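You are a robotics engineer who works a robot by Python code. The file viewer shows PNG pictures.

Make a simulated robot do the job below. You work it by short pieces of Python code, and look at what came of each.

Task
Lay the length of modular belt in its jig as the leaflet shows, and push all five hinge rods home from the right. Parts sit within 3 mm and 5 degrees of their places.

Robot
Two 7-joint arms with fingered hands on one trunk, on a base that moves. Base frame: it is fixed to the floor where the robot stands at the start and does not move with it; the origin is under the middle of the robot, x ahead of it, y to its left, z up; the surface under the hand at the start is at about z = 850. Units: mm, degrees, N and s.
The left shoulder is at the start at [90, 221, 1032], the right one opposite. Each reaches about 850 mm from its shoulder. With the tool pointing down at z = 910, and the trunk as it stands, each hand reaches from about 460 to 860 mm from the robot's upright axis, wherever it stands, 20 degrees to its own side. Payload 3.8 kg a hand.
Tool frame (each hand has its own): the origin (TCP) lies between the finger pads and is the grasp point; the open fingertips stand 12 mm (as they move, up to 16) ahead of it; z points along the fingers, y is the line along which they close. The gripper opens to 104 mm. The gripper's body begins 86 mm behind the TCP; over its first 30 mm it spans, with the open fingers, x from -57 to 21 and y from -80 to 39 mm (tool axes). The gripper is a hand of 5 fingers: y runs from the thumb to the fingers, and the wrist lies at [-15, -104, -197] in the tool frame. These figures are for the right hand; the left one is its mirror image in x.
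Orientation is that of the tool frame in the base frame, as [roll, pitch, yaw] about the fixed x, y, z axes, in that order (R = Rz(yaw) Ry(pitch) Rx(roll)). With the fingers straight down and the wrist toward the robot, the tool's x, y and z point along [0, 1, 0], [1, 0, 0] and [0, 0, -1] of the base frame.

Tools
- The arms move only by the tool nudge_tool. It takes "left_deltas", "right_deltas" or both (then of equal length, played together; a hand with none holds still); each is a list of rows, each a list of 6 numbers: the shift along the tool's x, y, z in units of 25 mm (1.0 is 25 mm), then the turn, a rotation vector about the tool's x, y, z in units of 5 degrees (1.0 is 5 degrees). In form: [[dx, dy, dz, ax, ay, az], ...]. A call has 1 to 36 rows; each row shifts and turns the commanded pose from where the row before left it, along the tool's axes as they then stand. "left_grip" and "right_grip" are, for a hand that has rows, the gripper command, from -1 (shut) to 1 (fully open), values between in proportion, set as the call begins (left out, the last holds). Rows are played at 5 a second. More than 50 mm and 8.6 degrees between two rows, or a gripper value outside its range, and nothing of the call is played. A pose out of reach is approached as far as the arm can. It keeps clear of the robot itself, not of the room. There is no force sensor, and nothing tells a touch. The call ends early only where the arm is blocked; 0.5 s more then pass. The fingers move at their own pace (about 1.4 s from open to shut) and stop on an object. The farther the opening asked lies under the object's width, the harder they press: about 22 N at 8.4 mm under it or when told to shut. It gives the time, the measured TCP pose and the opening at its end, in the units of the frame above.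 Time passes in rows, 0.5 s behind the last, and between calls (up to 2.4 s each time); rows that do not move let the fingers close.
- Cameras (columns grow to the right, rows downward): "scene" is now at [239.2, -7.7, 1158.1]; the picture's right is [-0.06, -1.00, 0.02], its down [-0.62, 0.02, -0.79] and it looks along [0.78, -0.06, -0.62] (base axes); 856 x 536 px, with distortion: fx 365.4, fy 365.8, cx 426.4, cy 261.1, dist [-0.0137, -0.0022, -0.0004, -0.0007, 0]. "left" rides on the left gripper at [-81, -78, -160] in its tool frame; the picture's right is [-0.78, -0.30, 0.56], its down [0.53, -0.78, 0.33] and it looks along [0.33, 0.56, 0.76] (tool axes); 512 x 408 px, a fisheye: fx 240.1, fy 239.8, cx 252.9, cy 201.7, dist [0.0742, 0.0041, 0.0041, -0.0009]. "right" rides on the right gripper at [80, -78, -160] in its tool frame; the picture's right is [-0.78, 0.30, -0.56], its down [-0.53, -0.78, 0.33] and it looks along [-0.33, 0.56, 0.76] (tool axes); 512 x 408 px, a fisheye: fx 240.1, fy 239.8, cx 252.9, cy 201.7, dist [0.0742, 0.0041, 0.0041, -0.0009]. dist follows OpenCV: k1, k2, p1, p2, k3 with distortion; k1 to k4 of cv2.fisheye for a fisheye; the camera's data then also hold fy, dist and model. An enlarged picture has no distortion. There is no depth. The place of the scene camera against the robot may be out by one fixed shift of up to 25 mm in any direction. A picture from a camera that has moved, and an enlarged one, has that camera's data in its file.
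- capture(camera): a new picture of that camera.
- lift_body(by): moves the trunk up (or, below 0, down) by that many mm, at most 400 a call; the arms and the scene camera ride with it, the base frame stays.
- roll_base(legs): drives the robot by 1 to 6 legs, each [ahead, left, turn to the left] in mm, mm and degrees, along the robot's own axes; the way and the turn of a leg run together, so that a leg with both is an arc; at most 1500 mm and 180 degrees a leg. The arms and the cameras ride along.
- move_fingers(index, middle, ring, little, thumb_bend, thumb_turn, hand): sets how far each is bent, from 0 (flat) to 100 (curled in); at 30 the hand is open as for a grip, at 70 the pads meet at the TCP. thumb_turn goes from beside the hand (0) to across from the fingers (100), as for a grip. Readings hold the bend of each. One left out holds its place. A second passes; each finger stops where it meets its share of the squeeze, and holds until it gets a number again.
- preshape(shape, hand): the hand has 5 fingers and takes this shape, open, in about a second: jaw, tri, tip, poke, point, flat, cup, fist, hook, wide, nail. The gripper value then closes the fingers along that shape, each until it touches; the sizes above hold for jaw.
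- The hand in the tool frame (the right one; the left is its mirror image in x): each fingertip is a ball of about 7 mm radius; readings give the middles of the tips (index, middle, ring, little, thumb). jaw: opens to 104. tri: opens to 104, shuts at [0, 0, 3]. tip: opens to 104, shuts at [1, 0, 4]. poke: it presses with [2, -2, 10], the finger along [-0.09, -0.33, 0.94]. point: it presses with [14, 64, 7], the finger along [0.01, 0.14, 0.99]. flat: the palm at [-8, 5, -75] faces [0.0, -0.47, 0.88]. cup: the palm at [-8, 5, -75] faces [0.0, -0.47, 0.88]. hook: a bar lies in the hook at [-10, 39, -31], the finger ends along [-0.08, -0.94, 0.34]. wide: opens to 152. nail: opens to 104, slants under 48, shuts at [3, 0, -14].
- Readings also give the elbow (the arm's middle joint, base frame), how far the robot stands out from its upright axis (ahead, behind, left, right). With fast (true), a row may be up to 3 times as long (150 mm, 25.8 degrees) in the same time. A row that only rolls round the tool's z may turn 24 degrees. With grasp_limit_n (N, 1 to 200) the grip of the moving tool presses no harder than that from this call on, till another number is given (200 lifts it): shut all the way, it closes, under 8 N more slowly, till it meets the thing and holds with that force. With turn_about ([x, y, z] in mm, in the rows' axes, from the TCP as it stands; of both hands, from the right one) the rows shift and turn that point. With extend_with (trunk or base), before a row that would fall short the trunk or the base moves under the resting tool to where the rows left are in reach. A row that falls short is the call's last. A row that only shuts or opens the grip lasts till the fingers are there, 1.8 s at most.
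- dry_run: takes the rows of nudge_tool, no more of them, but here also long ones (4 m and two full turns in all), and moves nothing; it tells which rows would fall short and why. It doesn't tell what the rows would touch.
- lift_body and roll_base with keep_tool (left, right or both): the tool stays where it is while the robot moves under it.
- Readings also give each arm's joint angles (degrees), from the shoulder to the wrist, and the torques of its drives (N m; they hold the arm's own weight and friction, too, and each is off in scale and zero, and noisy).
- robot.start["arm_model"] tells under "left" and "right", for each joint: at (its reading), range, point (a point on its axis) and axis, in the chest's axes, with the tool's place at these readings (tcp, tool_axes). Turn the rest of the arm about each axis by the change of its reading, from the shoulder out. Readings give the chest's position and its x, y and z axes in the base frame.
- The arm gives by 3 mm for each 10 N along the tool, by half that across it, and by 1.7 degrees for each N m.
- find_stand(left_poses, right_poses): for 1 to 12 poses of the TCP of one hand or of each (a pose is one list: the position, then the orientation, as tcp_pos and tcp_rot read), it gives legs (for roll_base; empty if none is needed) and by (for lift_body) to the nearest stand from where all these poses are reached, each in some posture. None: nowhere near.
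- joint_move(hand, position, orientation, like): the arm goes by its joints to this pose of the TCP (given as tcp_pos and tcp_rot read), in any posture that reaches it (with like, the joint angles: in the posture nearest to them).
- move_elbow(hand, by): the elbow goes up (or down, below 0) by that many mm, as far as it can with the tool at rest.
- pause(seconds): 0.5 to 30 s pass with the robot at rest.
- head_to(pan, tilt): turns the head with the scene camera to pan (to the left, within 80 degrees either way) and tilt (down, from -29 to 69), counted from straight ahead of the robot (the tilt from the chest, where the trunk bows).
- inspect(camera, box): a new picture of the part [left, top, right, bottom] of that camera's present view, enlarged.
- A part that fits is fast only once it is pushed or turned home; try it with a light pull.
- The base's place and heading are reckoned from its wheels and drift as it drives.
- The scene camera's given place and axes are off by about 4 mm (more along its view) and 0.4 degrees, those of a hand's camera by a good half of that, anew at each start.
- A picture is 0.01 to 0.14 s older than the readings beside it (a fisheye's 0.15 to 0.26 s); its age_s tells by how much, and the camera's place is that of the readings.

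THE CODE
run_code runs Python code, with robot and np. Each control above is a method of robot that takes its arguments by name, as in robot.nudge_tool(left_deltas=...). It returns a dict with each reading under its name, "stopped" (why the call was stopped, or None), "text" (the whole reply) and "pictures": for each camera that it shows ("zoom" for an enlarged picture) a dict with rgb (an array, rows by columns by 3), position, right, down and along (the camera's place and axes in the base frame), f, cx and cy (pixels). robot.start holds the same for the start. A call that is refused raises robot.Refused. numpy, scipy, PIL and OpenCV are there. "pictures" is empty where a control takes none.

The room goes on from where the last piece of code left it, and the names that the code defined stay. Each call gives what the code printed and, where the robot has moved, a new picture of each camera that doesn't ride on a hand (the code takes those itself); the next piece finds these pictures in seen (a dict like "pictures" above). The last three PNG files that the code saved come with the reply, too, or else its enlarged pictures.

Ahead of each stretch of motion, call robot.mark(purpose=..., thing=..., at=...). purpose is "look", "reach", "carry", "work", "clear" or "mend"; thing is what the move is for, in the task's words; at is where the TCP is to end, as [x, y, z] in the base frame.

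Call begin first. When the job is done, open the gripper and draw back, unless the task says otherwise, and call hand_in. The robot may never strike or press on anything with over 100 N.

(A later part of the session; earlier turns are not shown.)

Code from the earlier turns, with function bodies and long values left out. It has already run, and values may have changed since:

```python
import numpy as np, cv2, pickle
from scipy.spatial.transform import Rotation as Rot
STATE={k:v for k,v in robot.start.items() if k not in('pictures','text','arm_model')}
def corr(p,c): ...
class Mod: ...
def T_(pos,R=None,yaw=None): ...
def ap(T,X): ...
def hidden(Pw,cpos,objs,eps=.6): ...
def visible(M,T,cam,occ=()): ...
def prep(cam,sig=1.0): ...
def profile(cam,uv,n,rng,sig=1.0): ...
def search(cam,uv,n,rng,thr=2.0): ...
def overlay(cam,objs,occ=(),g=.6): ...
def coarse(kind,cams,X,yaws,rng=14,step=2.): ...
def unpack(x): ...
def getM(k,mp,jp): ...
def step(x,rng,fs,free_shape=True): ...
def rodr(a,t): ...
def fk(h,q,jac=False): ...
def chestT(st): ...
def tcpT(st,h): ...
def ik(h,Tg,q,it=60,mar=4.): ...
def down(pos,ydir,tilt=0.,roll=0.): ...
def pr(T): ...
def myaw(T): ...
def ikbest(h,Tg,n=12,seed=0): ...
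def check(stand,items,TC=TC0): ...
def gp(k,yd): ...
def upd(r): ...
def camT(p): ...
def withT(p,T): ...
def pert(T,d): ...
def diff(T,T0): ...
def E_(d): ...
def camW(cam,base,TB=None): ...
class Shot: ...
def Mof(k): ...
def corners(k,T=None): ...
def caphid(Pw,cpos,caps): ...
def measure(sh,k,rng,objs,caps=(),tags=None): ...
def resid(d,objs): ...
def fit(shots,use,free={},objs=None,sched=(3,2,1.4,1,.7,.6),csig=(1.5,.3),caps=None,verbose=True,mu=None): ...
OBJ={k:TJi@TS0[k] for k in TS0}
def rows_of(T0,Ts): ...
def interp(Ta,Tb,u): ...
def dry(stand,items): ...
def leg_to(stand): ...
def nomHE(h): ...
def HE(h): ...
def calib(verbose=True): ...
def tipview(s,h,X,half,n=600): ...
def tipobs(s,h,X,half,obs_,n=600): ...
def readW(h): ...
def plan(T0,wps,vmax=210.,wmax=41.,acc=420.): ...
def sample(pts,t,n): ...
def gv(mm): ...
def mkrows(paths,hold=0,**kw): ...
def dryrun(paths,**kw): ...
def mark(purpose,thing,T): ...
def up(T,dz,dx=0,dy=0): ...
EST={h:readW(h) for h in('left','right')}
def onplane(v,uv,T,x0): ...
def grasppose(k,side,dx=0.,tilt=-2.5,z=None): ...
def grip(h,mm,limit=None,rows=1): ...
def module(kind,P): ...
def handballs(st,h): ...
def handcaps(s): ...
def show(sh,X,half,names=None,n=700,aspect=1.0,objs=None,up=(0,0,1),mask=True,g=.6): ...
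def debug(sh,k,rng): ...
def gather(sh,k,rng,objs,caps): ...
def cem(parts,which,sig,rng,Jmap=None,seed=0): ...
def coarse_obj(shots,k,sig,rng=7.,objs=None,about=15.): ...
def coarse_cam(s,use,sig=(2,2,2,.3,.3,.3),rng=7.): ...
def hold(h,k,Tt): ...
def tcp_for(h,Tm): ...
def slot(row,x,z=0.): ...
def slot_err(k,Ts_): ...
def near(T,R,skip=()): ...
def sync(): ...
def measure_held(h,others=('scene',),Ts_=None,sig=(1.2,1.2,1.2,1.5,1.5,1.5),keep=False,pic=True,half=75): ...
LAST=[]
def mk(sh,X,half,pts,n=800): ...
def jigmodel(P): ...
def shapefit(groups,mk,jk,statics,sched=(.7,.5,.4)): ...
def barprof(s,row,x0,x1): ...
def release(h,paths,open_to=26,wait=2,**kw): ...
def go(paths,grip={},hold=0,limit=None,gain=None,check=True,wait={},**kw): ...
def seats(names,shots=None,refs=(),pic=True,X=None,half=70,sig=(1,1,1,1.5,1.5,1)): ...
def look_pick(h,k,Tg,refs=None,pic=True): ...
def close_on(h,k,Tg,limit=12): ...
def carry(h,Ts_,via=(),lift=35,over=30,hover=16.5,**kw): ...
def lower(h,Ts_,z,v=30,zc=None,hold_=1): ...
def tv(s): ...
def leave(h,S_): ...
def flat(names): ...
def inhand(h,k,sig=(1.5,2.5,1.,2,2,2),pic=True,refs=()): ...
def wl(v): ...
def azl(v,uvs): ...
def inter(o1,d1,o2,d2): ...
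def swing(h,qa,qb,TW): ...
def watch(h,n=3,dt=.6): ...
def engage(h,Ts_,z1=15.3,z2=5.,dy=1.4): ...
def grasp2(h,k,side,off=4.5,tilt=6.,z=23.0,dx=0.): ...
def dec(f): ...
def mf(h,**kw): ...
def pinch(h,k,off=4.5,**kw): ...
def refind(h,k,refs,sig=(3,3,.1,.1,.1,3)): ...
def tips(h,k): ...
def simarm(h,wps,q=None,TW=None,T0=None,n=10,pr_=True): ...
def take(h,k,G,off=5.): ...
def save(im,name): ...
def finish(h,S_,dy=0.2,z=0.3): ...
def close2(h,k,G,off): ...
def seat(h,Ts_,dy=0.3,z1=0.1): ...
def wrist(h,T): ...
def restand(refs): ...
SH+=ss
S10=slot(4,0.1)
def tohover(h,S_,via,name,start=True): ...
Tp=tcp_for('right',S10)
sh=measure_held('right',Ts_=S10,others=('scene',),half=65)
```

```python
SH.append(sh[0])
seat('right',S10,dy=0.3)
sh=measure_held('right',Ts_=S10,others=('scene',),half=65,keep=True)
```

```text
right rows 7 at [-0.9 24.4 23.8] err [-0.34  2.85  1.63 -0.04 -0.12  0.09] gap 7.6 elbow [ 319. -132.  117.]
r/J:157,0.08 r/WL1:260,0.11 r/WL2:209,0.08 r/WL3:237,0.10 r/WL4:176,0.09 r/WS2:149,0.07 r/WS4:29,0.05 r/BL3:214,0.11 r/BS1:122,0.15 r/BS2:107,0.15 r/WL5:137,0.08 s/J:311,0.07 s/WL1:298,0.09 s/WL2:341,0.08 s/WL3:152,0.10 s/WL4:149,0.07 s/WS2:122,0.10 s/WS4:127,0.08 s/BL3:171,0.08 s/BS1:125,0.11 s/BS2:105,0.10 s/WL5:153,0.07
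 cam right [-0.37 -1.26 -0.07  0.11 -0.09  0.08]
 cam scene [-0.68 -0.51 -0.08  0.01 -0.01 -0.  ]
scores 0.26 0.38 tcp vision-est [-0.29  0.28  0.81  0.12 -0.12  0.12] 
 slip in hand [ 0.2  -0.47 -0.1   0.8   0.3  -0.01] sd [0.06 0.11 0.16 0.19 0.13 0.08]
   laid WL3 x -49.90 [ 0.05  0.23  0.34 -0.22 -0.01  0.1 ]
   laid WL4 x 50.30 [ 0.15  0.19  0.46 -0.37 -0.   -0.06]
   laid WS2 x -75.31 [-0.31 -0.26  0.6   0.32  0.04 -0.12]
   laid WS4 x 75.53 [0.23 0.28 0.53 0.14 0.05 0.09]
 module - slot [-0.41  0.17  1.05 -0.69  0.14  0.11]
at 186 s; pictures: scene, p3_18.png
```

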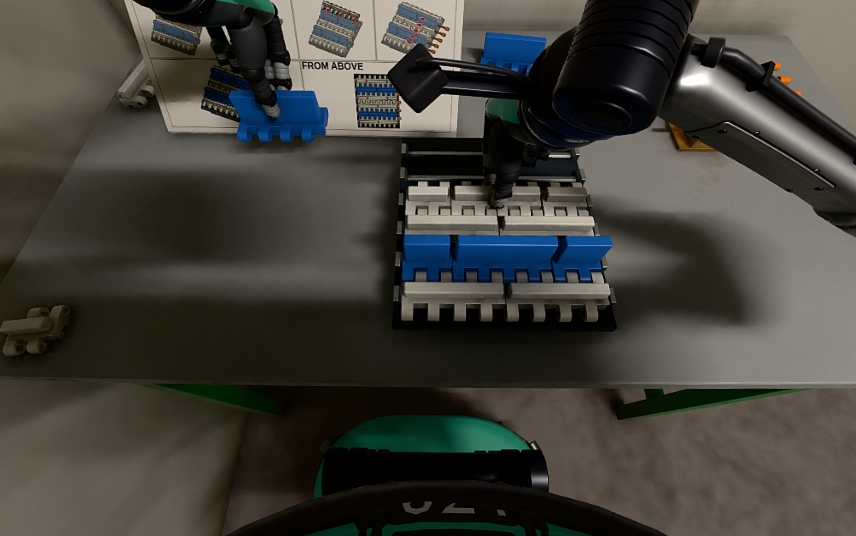

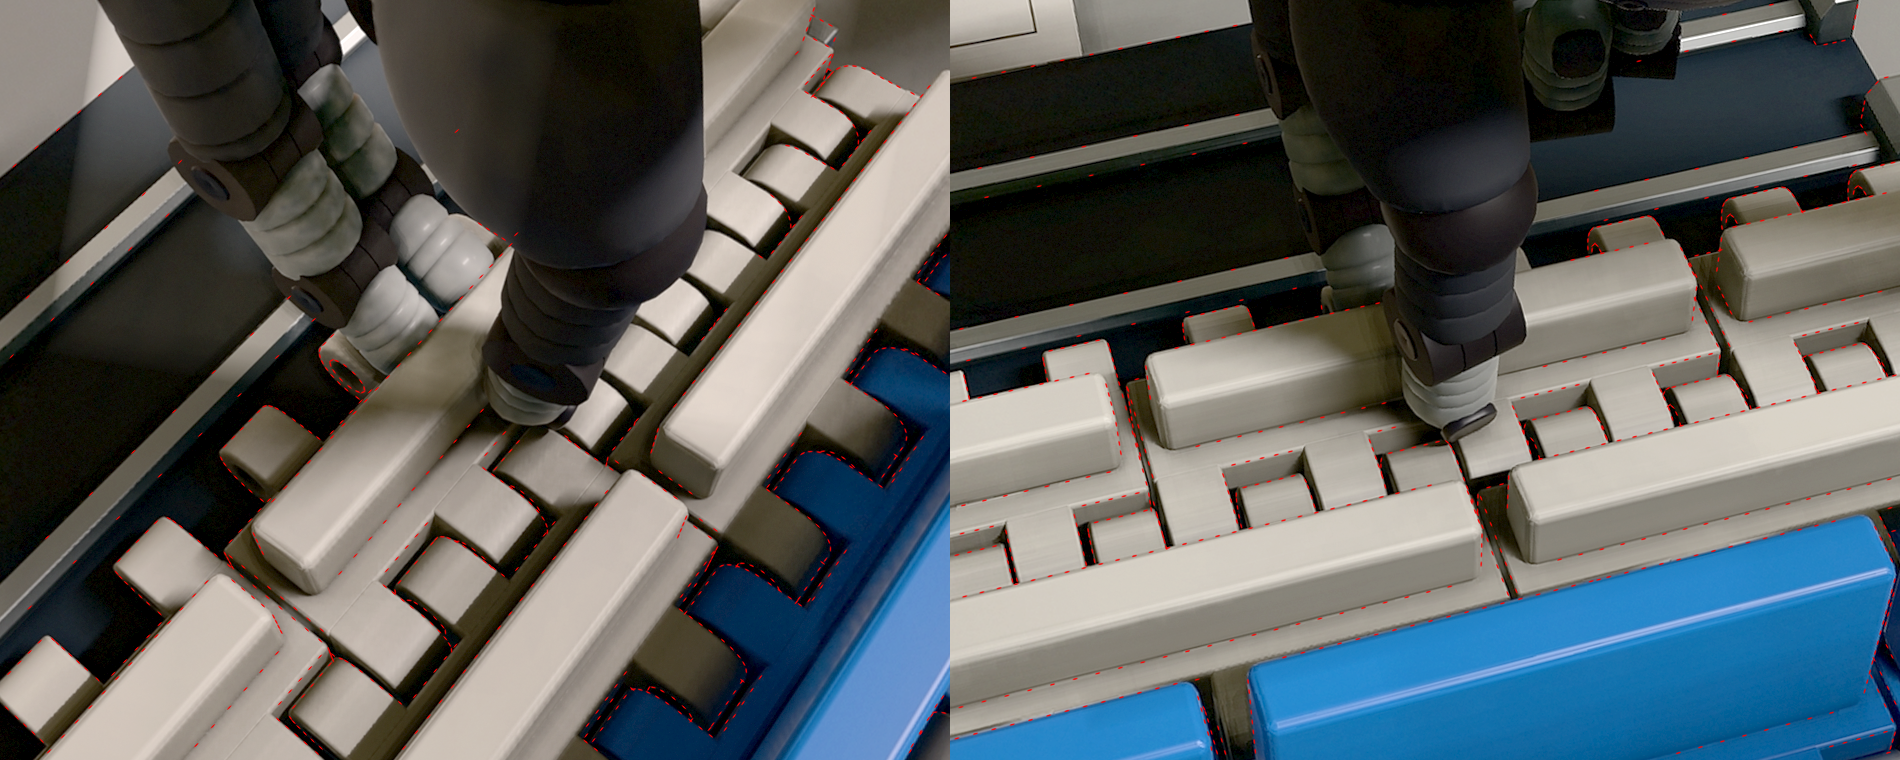

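```python
calib()
def Rx(a): return T_([0,0,0],R=Rot.from_euler('x',a,degrees=True).as_matrix())
def Ry(a): return T_([0,0,0],R=Rot.from_euler('y',a,degrees=True).as_matrix())
def Rz(a): return T_([0,0,0],R=Rot.from_euler('z',a,degrees=True).as_matrix())
def grasp3(h,k,side,off=5.,tilt=6.,z=23.,dx=0.,roll=0.):
    T=OBJ[k]; R=down(ap(T,[dx,0,z]),myaw(T)+side,0,roll); yd=R[:3,1].copy(); R=R@Rx(tilt); sx=1 if h=='left' else -1
    Tg=R@T_([-2.2*sx,8.2,-1.3]); Tg[:3,3]+=yd*off; return Tg
G11=grasp3('right','BL2',90,off=6,z=34,roll=18)
print(pr(G11),'cam',ap(G11,[80,-78,-160]),'cam back',ap(G11,np.array([80,-78,-160])-40*np.array([-.33,.56,.76])),'wrist',wrist('right',G11))
prr=[(up(EST['right'],5,dy=1.),40,2),(up(EST['right'],45,dy=8.),120,25),(down([45,200,75],86,6,12),None,60),(up(G11,52,dy=-22),None,22),(up(G11,32),80)]
o=simarm('right',prr+[G11])
S11=slot(5,-50.1); Tp=tcp_for('left',S11); print(pr(Tp),'left cam',ap(Tp,[-81,-78,-160]))
pl=[(up(Tp,30,dx=-70,dy=42),150,40),(up(Tp,28,dy=10),None,10),(up(Tp,22,dy=3),70,2),(up(Tp,18.5,dy=2.5),40)]
o=simarm('left',pl)
print(dryrun({'right':prr+[G11]})); print(dryrun({'left':pl,'right':prr}))
```

```text
scale %: -0.03 +- 0.06 z -895.6070630036517 0.3833273511291424
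left [4.43 2.38 3.49 0.09 0.15 0.05] [0.31 0.29 0.46 0.04 0.03 0.05]
right [ 0.21  0.22  0.4  -0.23  0.28  0.11] [0.33 0.31 0.45 0.04 0.03 0.05]
scene [-1.36 -0.39  0.26  0.19 -0.29 -0.42] [ 12.62   3.23 -10.43]
[58.9, 350.3, -9.7, -174.0, -18.0, 171.9] cam [ 26.13 293.55 174.09] cam back [ 20.97 274.99 209.15] wrist [124.55 257.27 182.32]
[-1. 26. 30.] q [  59.   39.  -59.  132.   39. -103.   69.] e 0.0 elbow [ 320. -132.  120.] wrist [ 21. -58. 236.]
[-1. 33. 70.] q [  63.   36.  -55.  131.   44. -107.   68.] e 0.0 elbow [ 311. -116.  134.] wrist [ 21. -51. 276.]
[ 45. 200.  75.] q [ 66.  35. -47.  99.  48. -87.  54.] e 0.0 elbow [ 305. -106.  146.] wrist [ 95. 112. 275.]
[ 59. 328.  42.] q [ 74.  21. -47.  59.  49. -70.  38.] e 0.0 elbow [240. -66. 167.] wrist [125. 235. 235.]
[ 59. 350.  22.] q [ 76.  16. -47.  48.  49. -65.  33.] e 0.1 elbow [216. -57. 175.] wrist [125. 257. 215.]
[ 59. 350. -10.] q [ 74.  15. -48.  45.  49. -61.  32.] e 0.0 elbow [212. -60. 164.] wrist [125. 257. 183.]
[-49.7, 62.1, 36.8, -173.8, 0.7, 177.4] left cam [ 26.39  -1.8  205.29]
[-120.  104.   67.] q [ 88.  39. -78. 115.  57. -88.  71.] e 0.2 elbow [-447.  -90.  227.] wrist [-141.   22.  274.]
[-50.  72.  65.] q [ 89.  27. -80. 114.  55. -94.  80.] e 0.1 elbow [-393.  -61.  224.] wrist [-71. -10. 272.]
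[-50.  65.  59.] q [ 88.  28. -80. 116.  54. -94.  81.] e 0.0 elbow [-394.  -62.  222.] wrist [-71. -17. 266.]
[-50.  65.  55.] q [ 88.  28. -81. 116.  54. -93.  82.] e 0.0 elbow [-394.  -63.  220.] wrist [-71. -17. 262.]
(14, 'every row is in reach')
(13, 'every row is in reach')
at 186 s; pictures: scene
```

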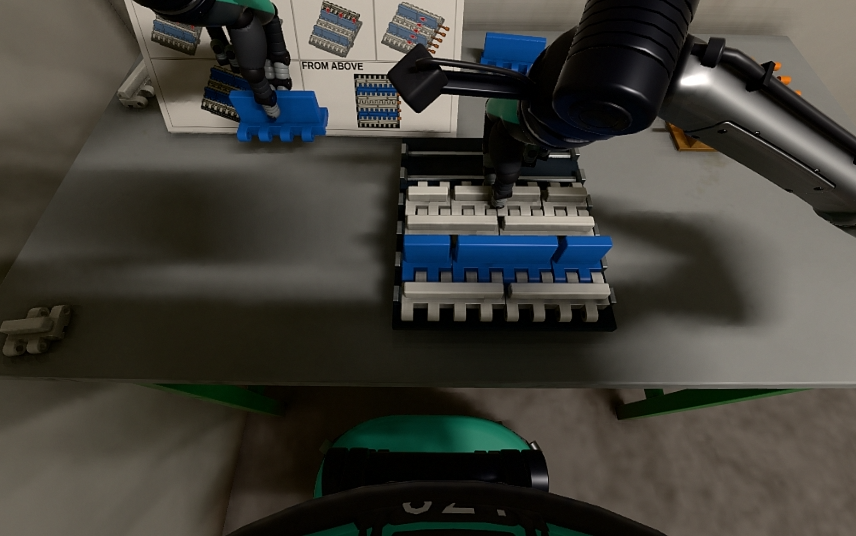

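```python
mark('clear','white long module of row 4',up(EST['right'],45))
mf('right',index=66,middle=66,thumb_bend=60)
leave('right',S10)
mark('carry','blue long module to row 5 (right hand reaches for the other)',Tp)
go({'left':pl,'right':prr},hold=2,wait={'left':6})
print(STATE['left_fingertips'])
sh=measure_held('left',Ts_=S11,others=('scene',),half=70,keep=True)
```

```text
t 186.9 gap 26.2 [69.0, 67.0, 95.0, 96.0, 55.0, 100.0] [[5.1, 10.8, 3.3], [-9.1, 12.0, 3.3], [-3.6, -29.7, 4.5]]
left rows 17 at [-49.7  64.6  55.3] err [ 0.62 -1.13  0.77 -0.13 -0.17 -0.05] gap 7.7 elbow [-397.  -64.  218.]
right rows 17 at [ 58.9 350.3  22.3] err [ 2.59 -0.03  0.11  0.09 -0.01 -0.07] gap 19.3 elbow [215. -57. 178.]
[[-5.7, 5.9, 2.5], [9.6, 5.1, 1.8], [25.0, -6.9, -54.6], [36.9, -9.0, -62.4], [1.1, -15.6, 5.3]]
l/J:230,0.12 l/WL1:184,0.13 l/WL3:223,0.11 l/WL4:257,0.13 l/WL5:244,0.13 l/WS2:125,0.11 l/WS4:155,0.06 l/BL3:248,0.13 l/BS1:121,0.13 l/WS3:37,0.18 l/BL1:203,0.10 s/J:299,0.05 s/WL1:301,0.09 s/WL3:150,0.15 s/WL4:147,0.15 s/WL5:205,0.09 s/WS2:123,0.11 s/WS4:127,0.07 s/BL3:173,0.07 s/BS1:127,0.11 s/WS3:178,0.11 s/BL1:218,0.12
 cam left [-1.26 -0.6   0.3  -0.03 -0.12  0.01]
 cam scene [-0.64 -0.03  0.23 -0.02 -0.01  0.  ]
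scores 0.20 0.36 tcp vision-est [-0.92 -1.    0.06 -0.01 -0.17  0.01] 
 slip in hand [-0.17  0.12  0.19  0.15 -0.12 -0.19] sd [0.06 0.07 0.11 0.12 0.1  0.08]
   laid WL5 x 0.02 [-0.08  0.17  0.51  0.33  0.04  0.15]
   laid WS2 x -75.30 [-0.3  -0.23  0.58  0.45  0.06 -0.18]
   laid WS4 x 75.55 [0.25 0.33 0.47 0.16 0.04 0.08]
 module - slot [-0.27  0.97 18.75 -0.23 -0.36  0.18]
at 191 s; pictures: scene, p5_19.png
```

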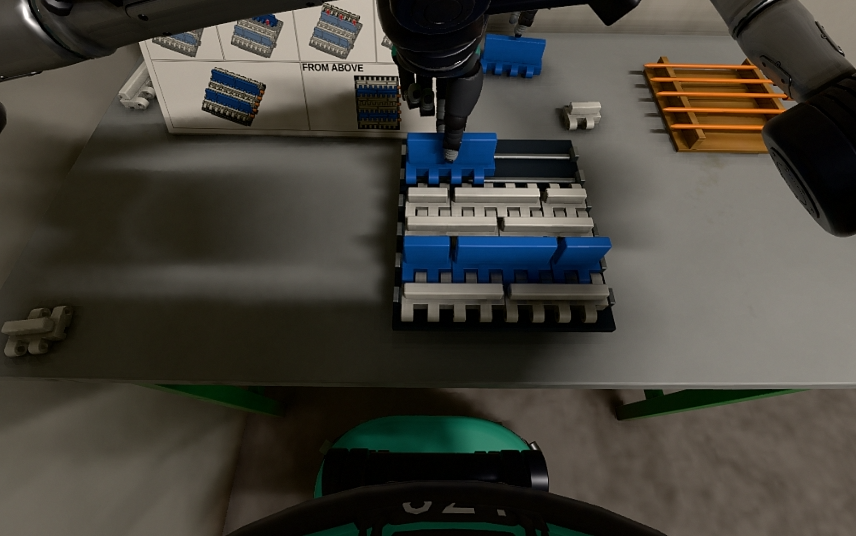

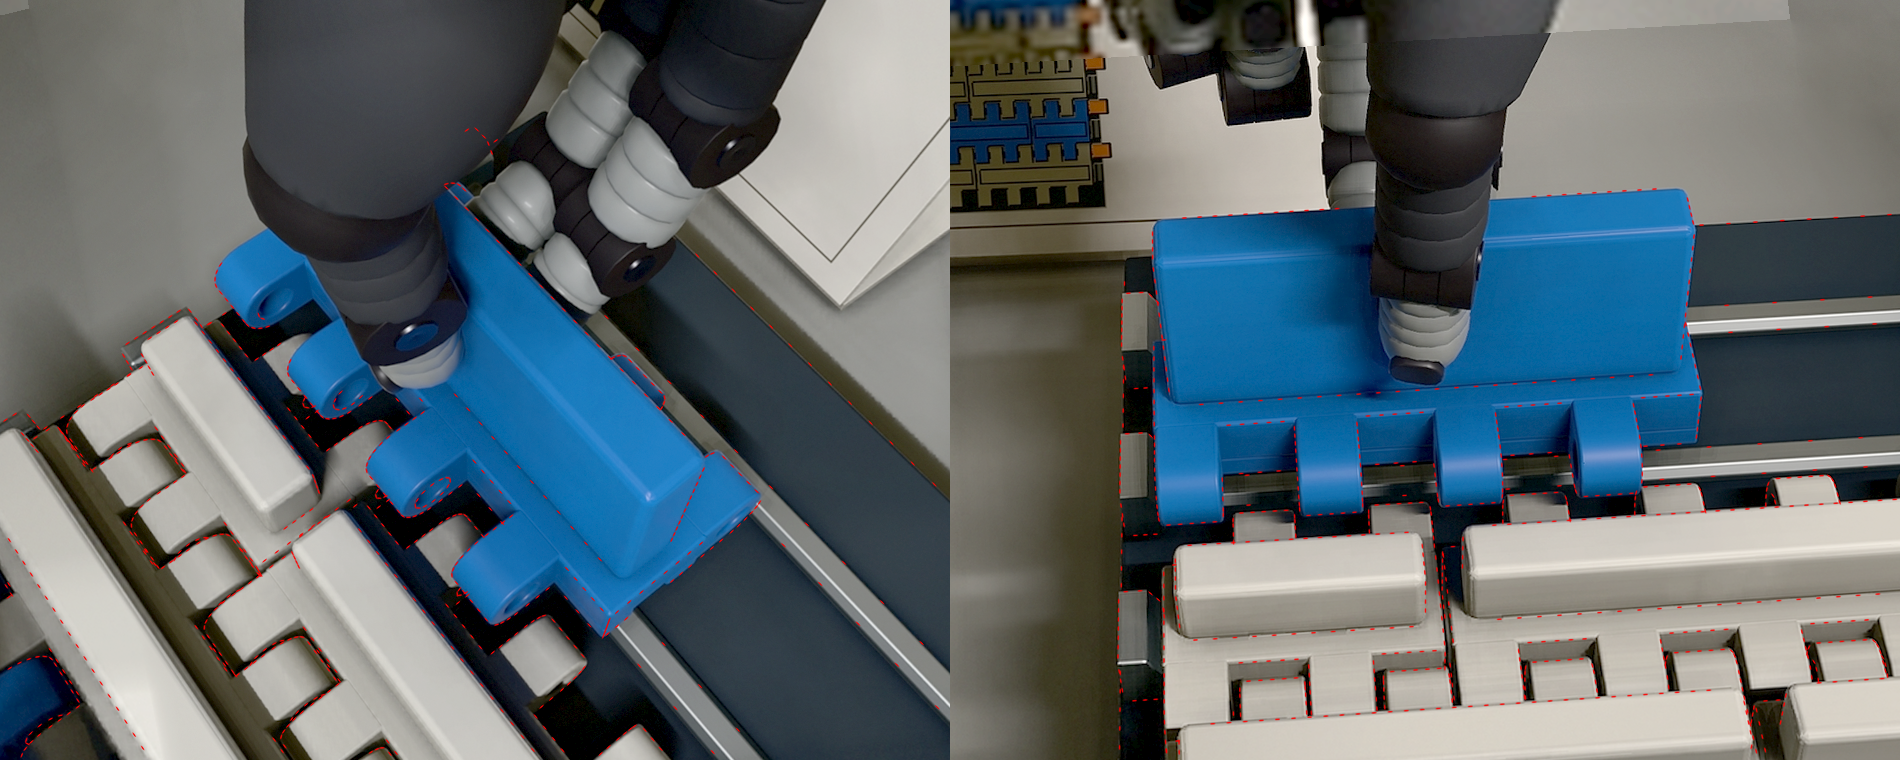

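```python
engage('left',S11,dy=1.6)
sh=measure_held('left',Ts_=S11,others=('scene',),half=70,keep=True)
```

```text
left rows 7 at [-49.7  63.4  42. ] err [-0.65  1.21 -0.05  0.34  0.2   0.06] gap 7.7 elbow [-395.  -63.  215.]
l/J:205,0.10 l/WL1:171,0.11 l/WL3:218,0.12 l/WL4:244,0.14 l/WL5:249,0.10 l/WS2:116,0.10 l/WS4:165,0.07 l/BL3:243,0.11 l/BS1:112,0.13 l/WS3:41,0.15 l/BL1:180,0.09 s/J:297,0.05 s/WL1:305,0.09 s/WL3:148,0.17 s/WL4:147,0.15 s/WL5:199,0.09 s/WS2:120,0.11 s/WS4:128,0.08 s/BL3:170,0.07 s/BS1:127,0.13 s/WS3:177,0.12 s/BL1:159,0.08
 cam left [-0.28 -0.5  -0.35  0.17  0.05  0.08]
 cam scene [-0.54 -0.12  0.08  0.01  0.   -0.  ]
scores 0.23 0.30 tcp vision-est [-0.22  0.19  0.02  0.25  0.1   0.17] 
 slip in hand [ 0.18  0.14 -0.38 -0.3   0.2  -0.12] sd [0.06 0.08 0.12 0.11 0.11 0.08]
   laid WL5 x -0.01 [-0.11  0.16  0.53  0.42  0.04  0.17]
   laid WS2 x -75.33 [-0.33 -0.25  0.54  0.44  0.09 -0.18]
   laid WS4 x 75.56 [0.26 0.33 0.43 0.2  0.02 0.09]
 module - slot [-0.44  2.04  5.35  0.57  0.29  0.27]
at 192 s; pictures: scene, p6_20.png
```

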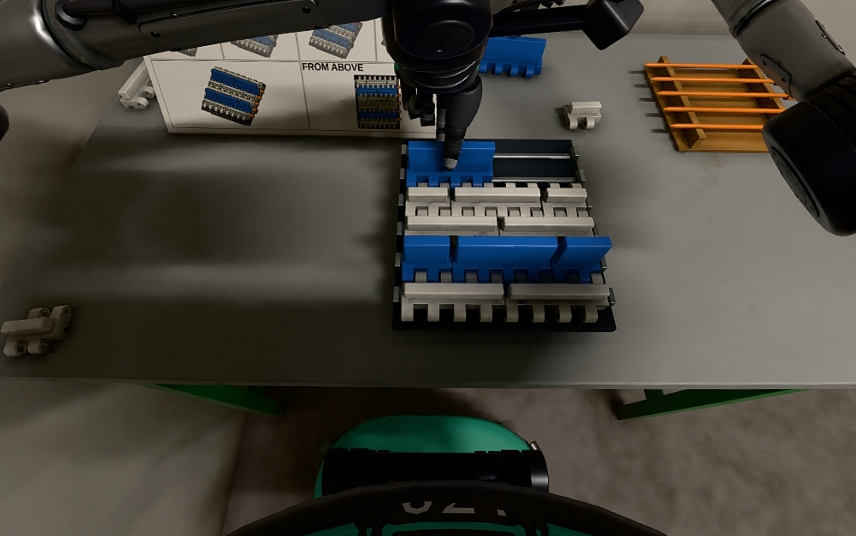

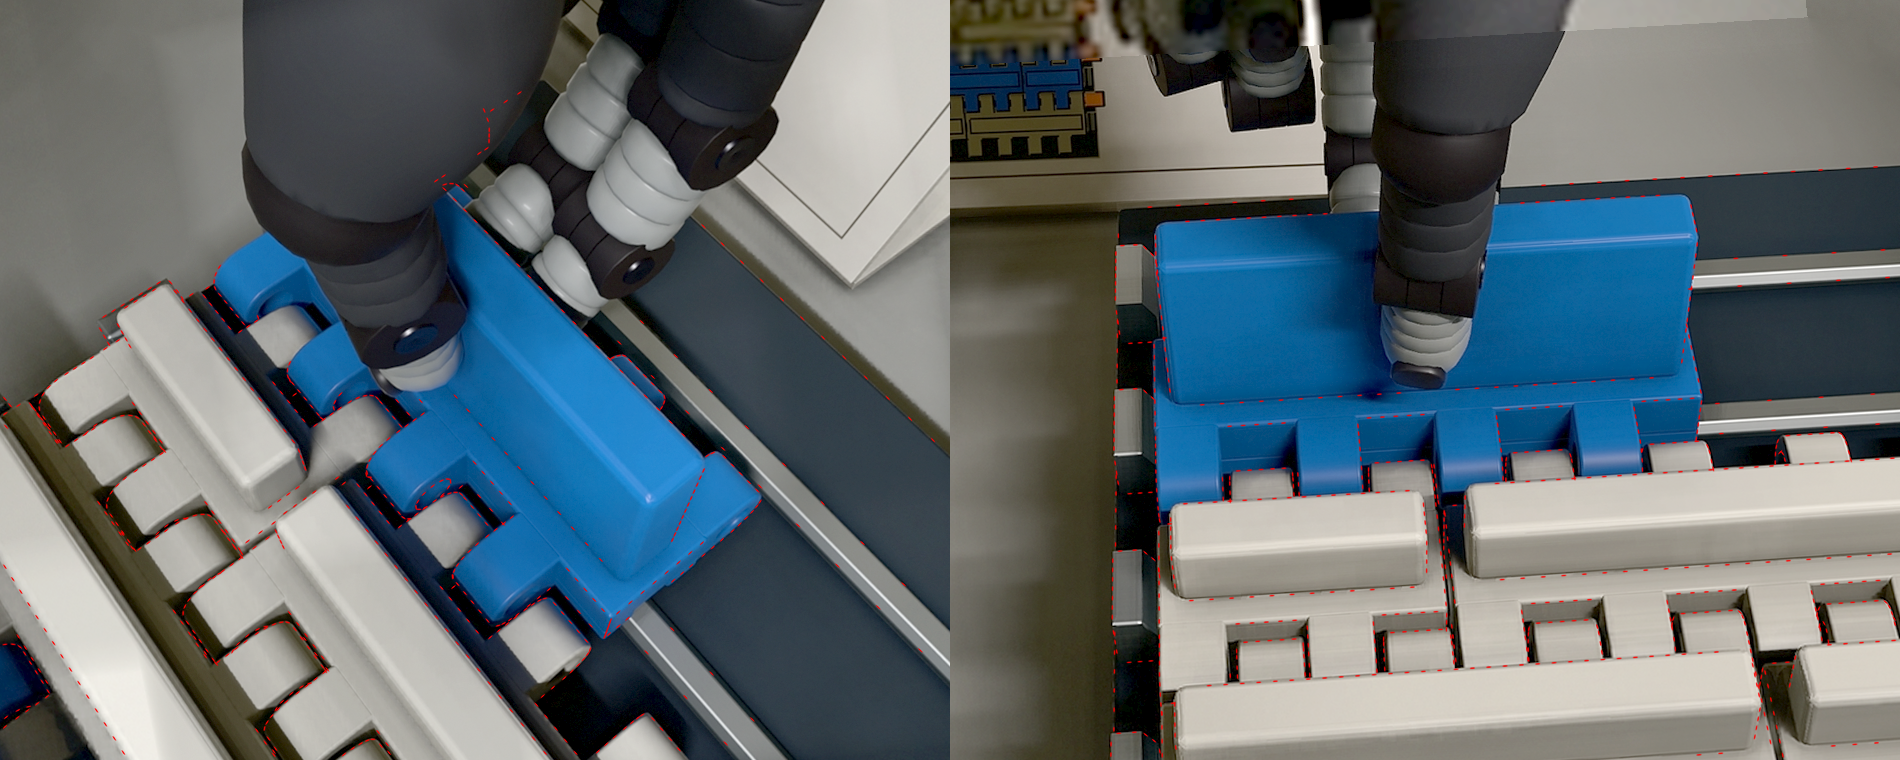

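```python
seat('left',S11,dy=0.25)
sh=measure_held('left',Ts_=S11,others=('scene',),half=70,keep=True)
```

```text
left rows 9 at [-49.7  62.2  36.8] err [ 1.39  1.39  0.74  0.05  0.42 -0.25] gap 7.7 elbow [-394.  -68.  213.]
l/J:202,0.11 l/WL1:170,0.12 l/WL3:218,0.10 l/WL4:244,0.13 l/WL5:252,0.09 l/WS2:110,0.10 l/WS4:164,0.07 l/BL3:236,0.10 l/BS1:108,0.13 l/BS2:126,0.14 l/WS3:46,0.13 l/BL1:149,0.05 s/J:306,0.05 s/WL1:306,0.08 s/WL3:147,0.14 s/WL4:147,0.19 s/WL5:204,0.06 s/WS2:121,0.09 s/WS4:128,0.08 s/BL3:172,0.07 s/BS1:125,0.12 s/BS2:101,0.09 s/WS3:177,0.11 s/BL1:145,0.08
 cam left [-0.29 -0.17 -0.24  0.08  0.15 -0.15]
 cam scene [-0.51 -0.19  0.18  0.01  0.01  0.  ]
scores 0.22 0.32 tcp vision-est [ 0.03 -0.01  0.51  0.05  0.3  -0.23] 
 slip in hand [-0.08  0.01  0.06 -0.01 -0.19 -0.45] sd [0.06 0.08 0.12 0.11 0.11 0.08]
   laid WL5 x 0.01 [-0.09  0.12  0.54  0.43  0.03  0.17]
   laid WS2 x -75.34 [-0.34 -0.3   0.51  0.4   0.13 -0.15]
   laid WS4 x 75.56 [0.26 0.33 0.45 0.22 0.02 0.1 ]
 module - slot [-0.11  0.27  0.54  0.04  0.17  0.24]
at 194 s; pictures: scene, p0_21.png
```

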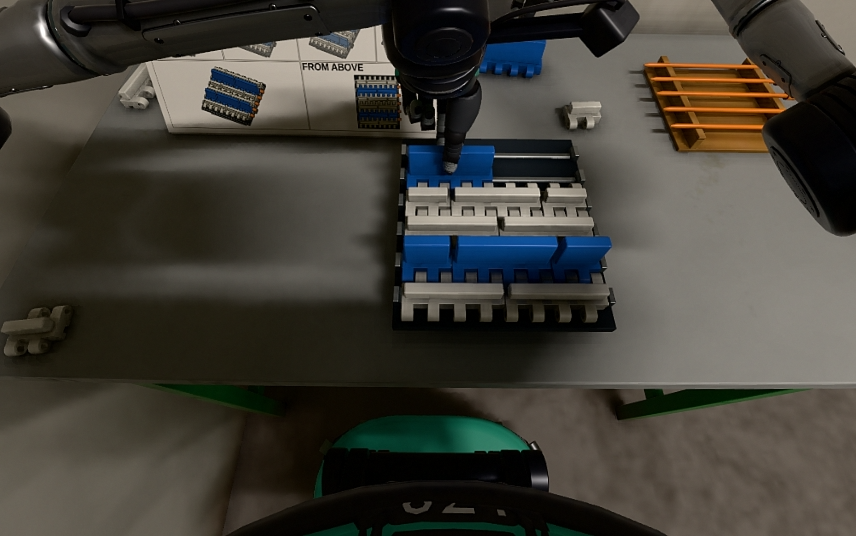

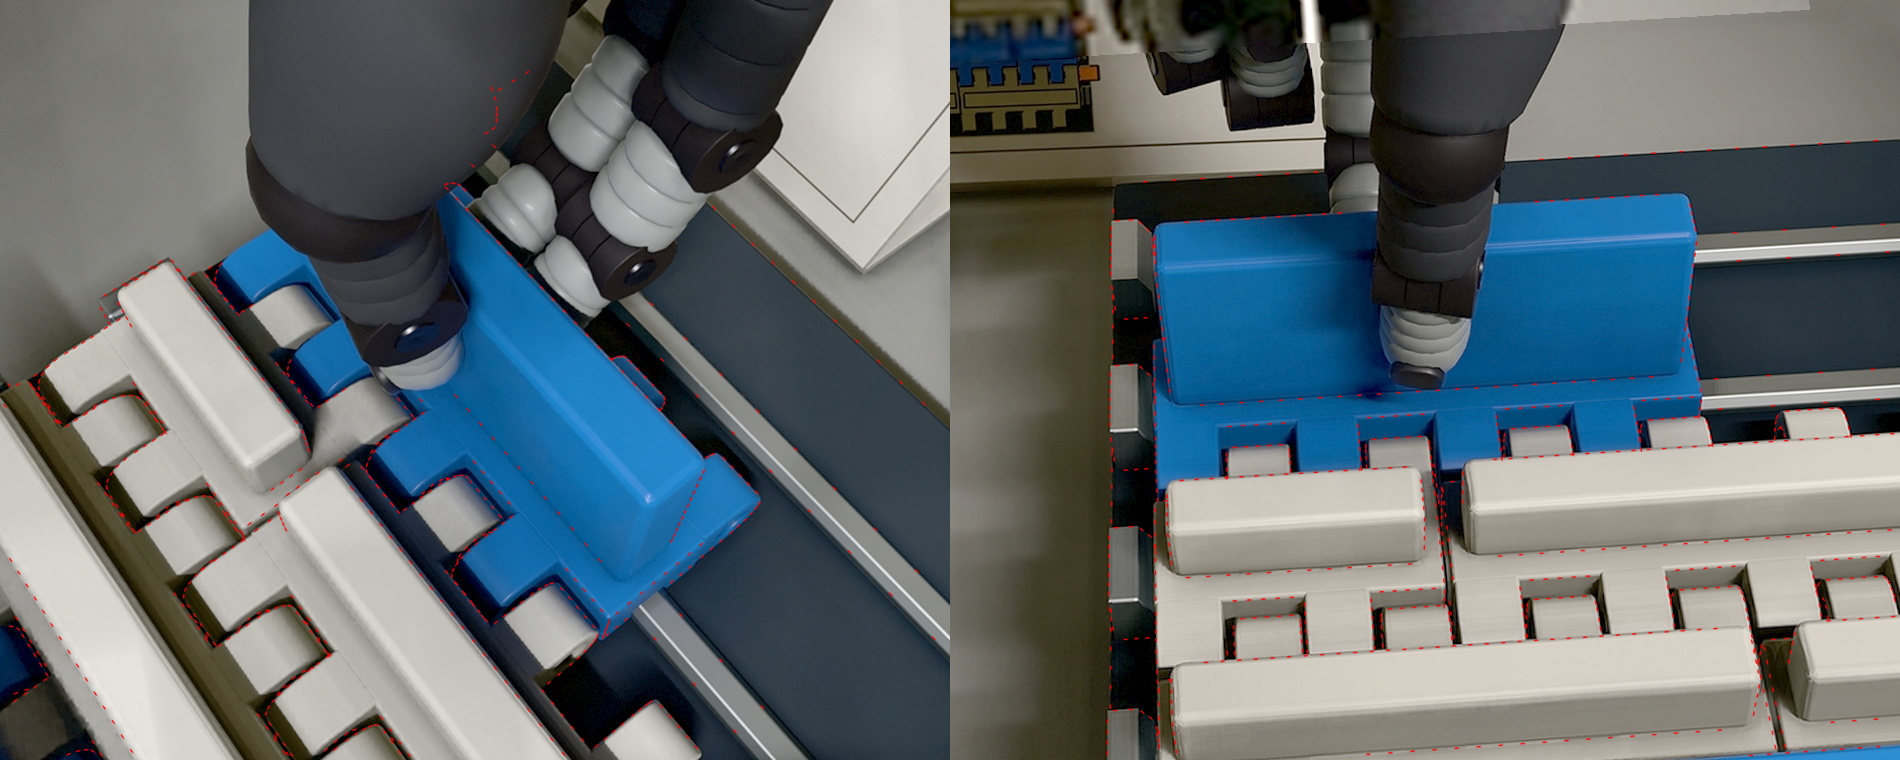

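```python
GW6=down(ap(OBJ['WL6'],[0,0,24]),myaw(OBJ['WL6']),0); print(pr(GW6))
pl=[(up(EST['left'],5,dy=1.),40,2),(up(EST['left'],45,dy=4.),120,25),(down([-250,185,105],95,4),None,80),(down([-440,195,110],100,2),None,50),(down([-520,215,95],90,0),None,35),(up(GW6,70,dy=-12),None,25),(up(GW6,36),80)]
o=simarm('left',pl+[GW6]); print(min(p[2][3][0] for p in o))
back=[up(GW6,40),down([-520,215,95],90,0),down([-440,185,105],90,0),down([-300,160,90],55,0),down([-60,120,65],5,0),down([0,95,25],0,0)]
o=simarm('left',back,q=o[-1][0],T0=GW6); print(min(p[2][3][0] for p in o))
```

```text
[-529.8, 284.2, -20.8, 180.0, 0.0, 172.4]
[-50.  63.  42.] q [ 87.  28. -82. 116.  52. -92.  81.] e 0.0 elbow [-395.  -66.  213.] wrist [-71. -18. 250.]
[-50.  66.  82.] q [ 90.  27. -78. 115.  57. -95.  80.] e 0.0 elbow [-392.  -62.  231.] wrist [-71. -15. 290.]
[-250.  185.  105.] q [ 90.  51. -73. 104.  61. -83.  56.] e 0.0 elbow [-492. -127.  242.] wrist [-257.   94.  309.]
[-440.  195.  110.] q [ 88.  70. -70.  96.  67. -73.  37.] e 0.0 elbow [-549. -207.  248.] wrist [-438.   96.  311.]
[-520.  215.   95.] q [ 85.  71. -69.  81.  79. -62.   9.] e 0.2 elbow [-553. -215.  245.] wrist [-535.  110.  292.]
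[-530.  272.   49.] q [ 84.  57. -68.  57.  86. -58. -12.] e 0.0 elbow [-516. -155.  228.] wrist [-559.  171.  246.]
[-530.  284.   15.] q [ 82.  53. -69.  50.  87. -54. -15.] e 0.0 elbow [-503. -142.  216.] wrist [-559.  183.  212.]
[-530.  284.  -21.] q [ 78.  52. -69.  48.  88. -51. -17.] e 0.0 elbow [-498. -140.  203.] wrist [-559.  183.  176.]
-553.1774593656756
[-530.  284.   19.] q [ 82.  54. -69.  51.  86. -55. -15.] e 0.0 elbow [-503. -142.  218.] wrist [-559.  183.  216.]
[-520.  215.   95.] q [ 85.  71. -69.  81.  79. -62.   9.] e 0.1 elbow [-553. -215.  245.] wrist [-535.  110.  292.]
[-440.  185.  105.] q [ 86.  74. -70.  99.  73. -66.  26.] e 0.1 elbow [-558. -228.  248.] wrist [-455.   80.  302.]
[-300.  160.   90.] q [ 84.  67. -70. 105.  86. -62.   2.] e 0.2 elbow [-542. -195.  237.] wrist [-372.   83.  287.]
[-60. 120.  65.] q [ 84.  33. -73.  92.  97. -68. -31.] e 0.0 elbow [-419.  -78.  209.] wrist [-165.  126.  262.]
[ 0. 95. 25.] q [ 82.  25. -76.  90.  94. -64. -30.] e 0.1 elbow [-382.  -65.  191.] wrist [-105.  110.  222.]
-558.0687067137999
at 194 s; pictures: none, as the robot has not moved
```

```python
def leafd(P):
    """distance in front of the leaflet (only for points within its width and height)"""
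    A=np.array([-460,184,-45.]); B=np.array([-37,164,-43.]); C=np.array([-456,334,219.]); u=B-A; v_=C-A
    P=np.atleast_2d(P); ab=np.linalg.lstsq(np.c_[u,v_],(P-A).T,rcond=None)[0].T.clip(0,1); return np.linalg.norm(P-A-ab@np.array([u,v_]),axis=1)
def leafclear(h,wps,pts,T0=None,n=8):
    T0=EST[h] if T0 is None else T0; m=np.full(len(pts),1e9)
    for w in wps:
        T1=w[0] if isinstance(w,tuple) else w
        for u in np.linspace(0,1,n+1): m=np.minimum(m,leafd(ap(interp(T0,T1,u),np.array(pts,float))))
        T0=T1
    return np.round(m)
PL=[[0,15,5],[-24,55,-60],[58,55,-60],[-24,45,-120],[58,45,-120],[-88,-90,-175],[15,-104,-197]]
pl=[(up(EST['left'],5,dy=1.),40,2),(up(EST['left'],45,dy=4.),120,25),(down([-250,190,125],93,10),None,80),(down([-430,222,150],95,12),None,50),(down([-520,245,125],88,8),None,35),(up(GW6,75,dy=-8),None,25),(up(GW6,36),80)]
o=simarm('left',pl+[GW6]); print(min(p[2][3][0] for p in o),leafclear('left',pl+[GW6],PL))
PM=[[0,65,5],[-26,50,25],[26,50,25],[-24,74,-60],[58,60,-60],[-24,45,-120],[58,45,-120],[-88,-90,-175],[15,-104,-197]]
back=[up(GW6,60),down([-525,245,130],86,6),down([-440,215,175],88,10),down([-300,195,150],62,8),down([-60,125,75],5,0),down([0,95,25],0,0)]
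o=simarm('left',back,q=o[-1][0],T0=GW6); print(min(p[2][3][0] for p in o),leafclear('left',back,PM,T0=GW6))
```

```text
[-50.  63.  42.] q [ 87.  28. -82. 116.  52. -92.  81.] e 0.0 elbow [-395.  -66.  213.] wrist [-71. -18. 250.]
[-50.  66.  82.] q [ 90.  27. -78. 115.  57. -95.  80.] e 0.0 elbow [-392.  -62.  231.] wrist [-71. -15. 290.]
[-250.  190.  125.] q [ 93.  47. -71.  96.  67. -88.  49.] e 0.0 elbow [-477. -112.  250.] wrist [-261.  121.  337.]
[-430.  222.  150.] q [ 95.  56. -68.  75.  74. -86.  22.] e 0.0 elbow [-510. -145.  262.] wrist [-440.  160.  365.]
[-520.  245.  125.] q [ 92.  56. -66.  60.  78. -76.  -1.] e 0.2 elbow [-513. -149.  255.] wrist [-538.  169.  335.]
[-530.  276.   54.] q [ 83.  56. -64.  55.  83. -60. -13.] e 0.2 elbow [-511. -150.  224.] wrist [-559.  174.  251.]
[-530.  284.   15.] q [ 80.  53. -65.  50.  84. -56. -15.] e 0.0 elbow [-501. -142.  211.] wrist [-559.  183.  212.]
[-530.  284.  -21.] q [ 76.  52. -65.  48.  85. -52. -17.] e 0.0 elbow [-497. -140.  198.] wrist [-559.  183.  176.]
-514.5458524462388 [ 36.  13.  37.  42.  65.  99. 149.]
[-530.  284.   39.] q [ 82.  53. -65.  51.  83. -58. -15.] e 0.0 elbow [-503. -142.  220.] wrist [-559.  183.  236.]
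[-525.  245.  130.] q [ 92.  58. -65.  60.  79. -75.  -4.] e 0.1 elbow [-517. -155.  255.] wrist [-546.  163.  337.]
[-440.  215.  175.] q [ 96.  58. -66.  76.  77. -86.  14.] e 0.2 elbow [-517. -154.  268.] wrist [-457.  147.  387.]
[-300.  195.  150.] q [ 92.  53. -66.  89.  83. -81.   7.] e 0.2 elbow [-502. -136.  252.] wrist [-349.  135.  360.]
[-60. 125.  75.] q [ 82.  31. -68.  90.  95. -72. -31.] e 0.0 elbow [-412.  -76.  200.] wrist [-165.  131.  272.]
[ 0. 95. 25.] q [ 79.  24. -72.  90.  90. -67. -30.] e 0.1 elbow [-378.  -68.  178.] wrist [-105.  110.  222.]
-519.7590198137287 [  7.   3.  18.  11.  30.  42.  66.  99. 149.]
at 194 s; pictures: none, as the robot has not moved
```

```python
pl=[(up(EST['left'],5,dy=1.),40,2),(up(EST['left'],45,dy=4.),120,25),(down([-250,170,125],96,8),None,80),(down([-430,200,150],104,9),None,40),(down([-528,228,130],94,6),None,30),(up(GW6,75,dy=-8,dx=-2),None,25),(up(GW6,36),80)]
o=simarm('left',pl+[GW6],pr_=False); print(min(p[2][3][0] for p in o),leafclear('left',pl+[GW6],PL), min(p[2][5][0] for p in o))
back=[up(GW6,50),down([-534,225,130],92,5),down([-450,190,170],102,9),down([-310,165,150],75,8),down([-70,125,75],8,0),down([0,95,25],0,0)]
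o=simarm('left',back,q=o[-1][0],T0=GW6,pr_=False); print(min(p[2][3][0] for p in o),leafclear('left',back,PM,T0=GW6))
print(dryrun({'left':pl+[GW6]}))
```

```text
-533.2021796637941 [ 55.  35.  66.  46.  98.  99. 149.] -560.4256897344987
-537.6260522925477 [ 36.  23.  41.  36.  51.  46.  87.  99. 149.]
(22, 'every row is in reach')
at 194 s; pictures: scene
```

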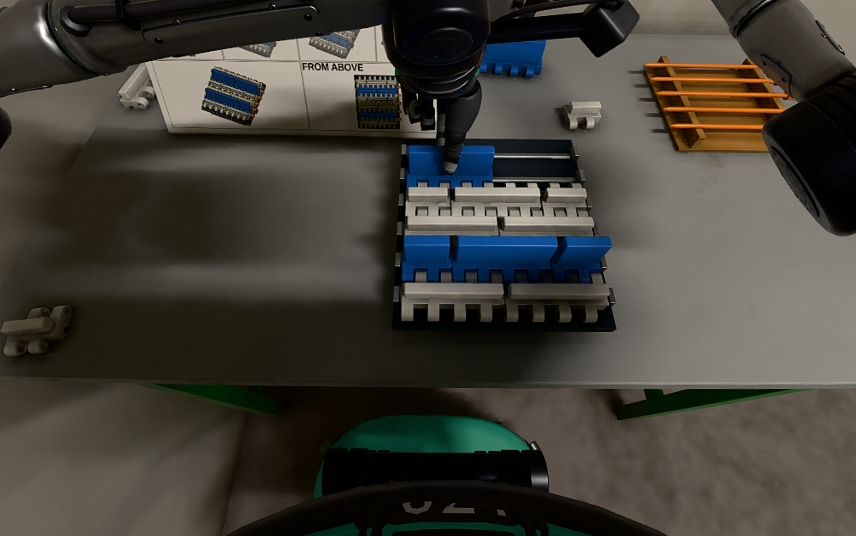

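```python
GW6=down(ap(OBJ['WL6'],[0,0,24]),myaw(OBJ['WL6']),0,6)
pl=[(up(EST['left'],5,dy=1.),40,2),(up(EST['left'],45,dy=4.),120,25),(down([-250,170,125],96,8),None,80),(down([-430,200,150],104,9,3),None,40),(down([-531,228,130],94,6,6),170,30),(up(GW6,75,dy=-8,dx=-3),140,25),(up(GW6,36),80)]
o=simarm('left',pl+[GW6],pr_=False); print(min(p[2][3][0] for p in o),leafclear('left',pl+[GW6],PL), min(p[2][5][0] for p in o))
mark('reach','blue long module for row 5',G11)
mf('right',index=72,middle=72,thumb_bend=48)
look_pick('right','BL2',up(G11,32)); tips('right','BL2')
```

```text
-531.2629689840028 [ 56.  33.  66.  35.  98.  95. 139.] -540.9578376674993
t 194.8 gap 24.3 [72.0, 72.0, 95.0, 96.0, 57.0, 100.0] [[5.4, 3.8, 2.5], [-10.9, 3.0, 1.2], [-4.4, -36.4, 3.6]]
r/BL2:146,0.08 r/WS3:149,0.12
 cam right [-1.2  -0.51 -0.53 -0.12 -0.02  0.01]
 score 0.33 tcp vision-est [-0.08 -0.37 -0.35 -0.14 -0.02 -0.03] tcp-grasp [ 1.22 -0.39 -0.29 -0.09 -0.03 -0.06]
tips in module frame [[-6.7, 17.6, 65.7], [9.2, 16.9, 62.0], [3.5, -22.5, 65.7]]
at 195 s; pictures: scene, g1_22.png
```

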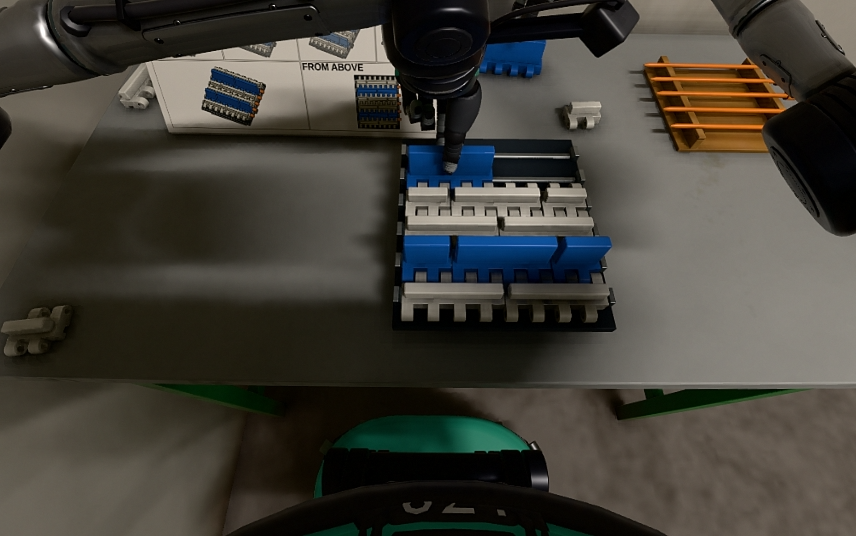

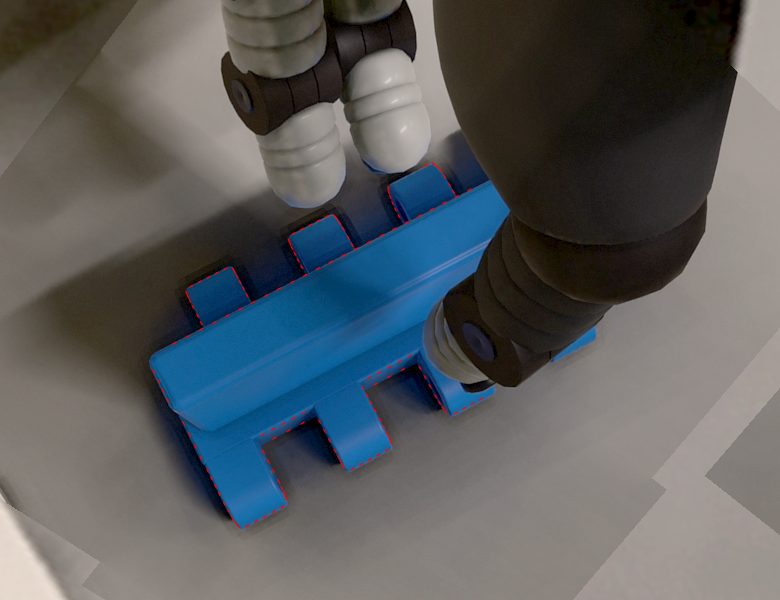

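```python
G11=grasp3('right','BL2',90,off=5,z=35,roll=18)
mark('clear','blue long module of row 5',up(EST['left'],45))
mf('left',index=65,middle=65,thumb_bend=59)
leave('left',S11)
mark('reach','blue long module for row 5 (right hand), white long module for row 6 (left hand)',G11)
go({'left':pl,'right':[(G11,50)]},hold=1,limit=16)
close2('right','BL2',G11,7.5)
```

```text
t 195.9 gap 22.4 [66.0, 65.0, 95.0, 96.0, 58.0, 100.0] [[-5.7, 13.3, 2.3], [10.8, 13.7, 3.8], [2.4, -22.8, 3.3]]
left rows 23 at [-529.8  284.2   15.2] err [ 1.72  0.43 -2.78 -0.34 -0.26  0.  ] gap 21.6 elbow [-504. -145.  211.]
right rows 23 at [ 58.7 349.3  -8.7] err [ 1.18  1.28 -0.29  0.09 -0.01 -0.07] gap 24.4 elbow [211. -60. 168.]
r/BL2:110,0.09 r/WS3:114,0.15
 cam right [-0.64 -0.97  0.53 -0.03 -0.    0.01]
 score 0.31 tcp vision-est [ 0.12  0.19  0.12  0.02  0.08 -0.09] tcp-grasp [ 0.12  0.19  0.12  0.02  0.08 -0.09]
tips in module frame [[-8.5, 16.0, 37.1], [8.0, 16.3, 31.4], [2.3, -23.1, 35.1]]
t 201.9 gap 7.9 [71.0, 71.0, 95.0, 96.0, 70.0, 100.0] [[5.9, 6.2, 2.8], [-9.5, 6.2, 2.2], [-0.8, -15.4, 4.6]]
r/BL2:141,0.06
 cam right [-0.  0. -0. -0.  0.  0.]
 score 0.34 moved [-1.43  0.94  0.97 -0.   -0.07 -1.28] in hand [-11.02  -1.74  33.84] [71.0, 71.0, 95.0, 96.0, 70.0, 100.0]
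tips in module frame [[-7.0, 11.0, 33.8], [7.9, 11.4, 29.6], [-0.0, -10.5, 32.2]]
fingers pushed back 3.4 [58.2, 344.3, -43.8, 0.0, -0.0, -9.4]
at 202 s; pictures: scene, h4_23.png
```

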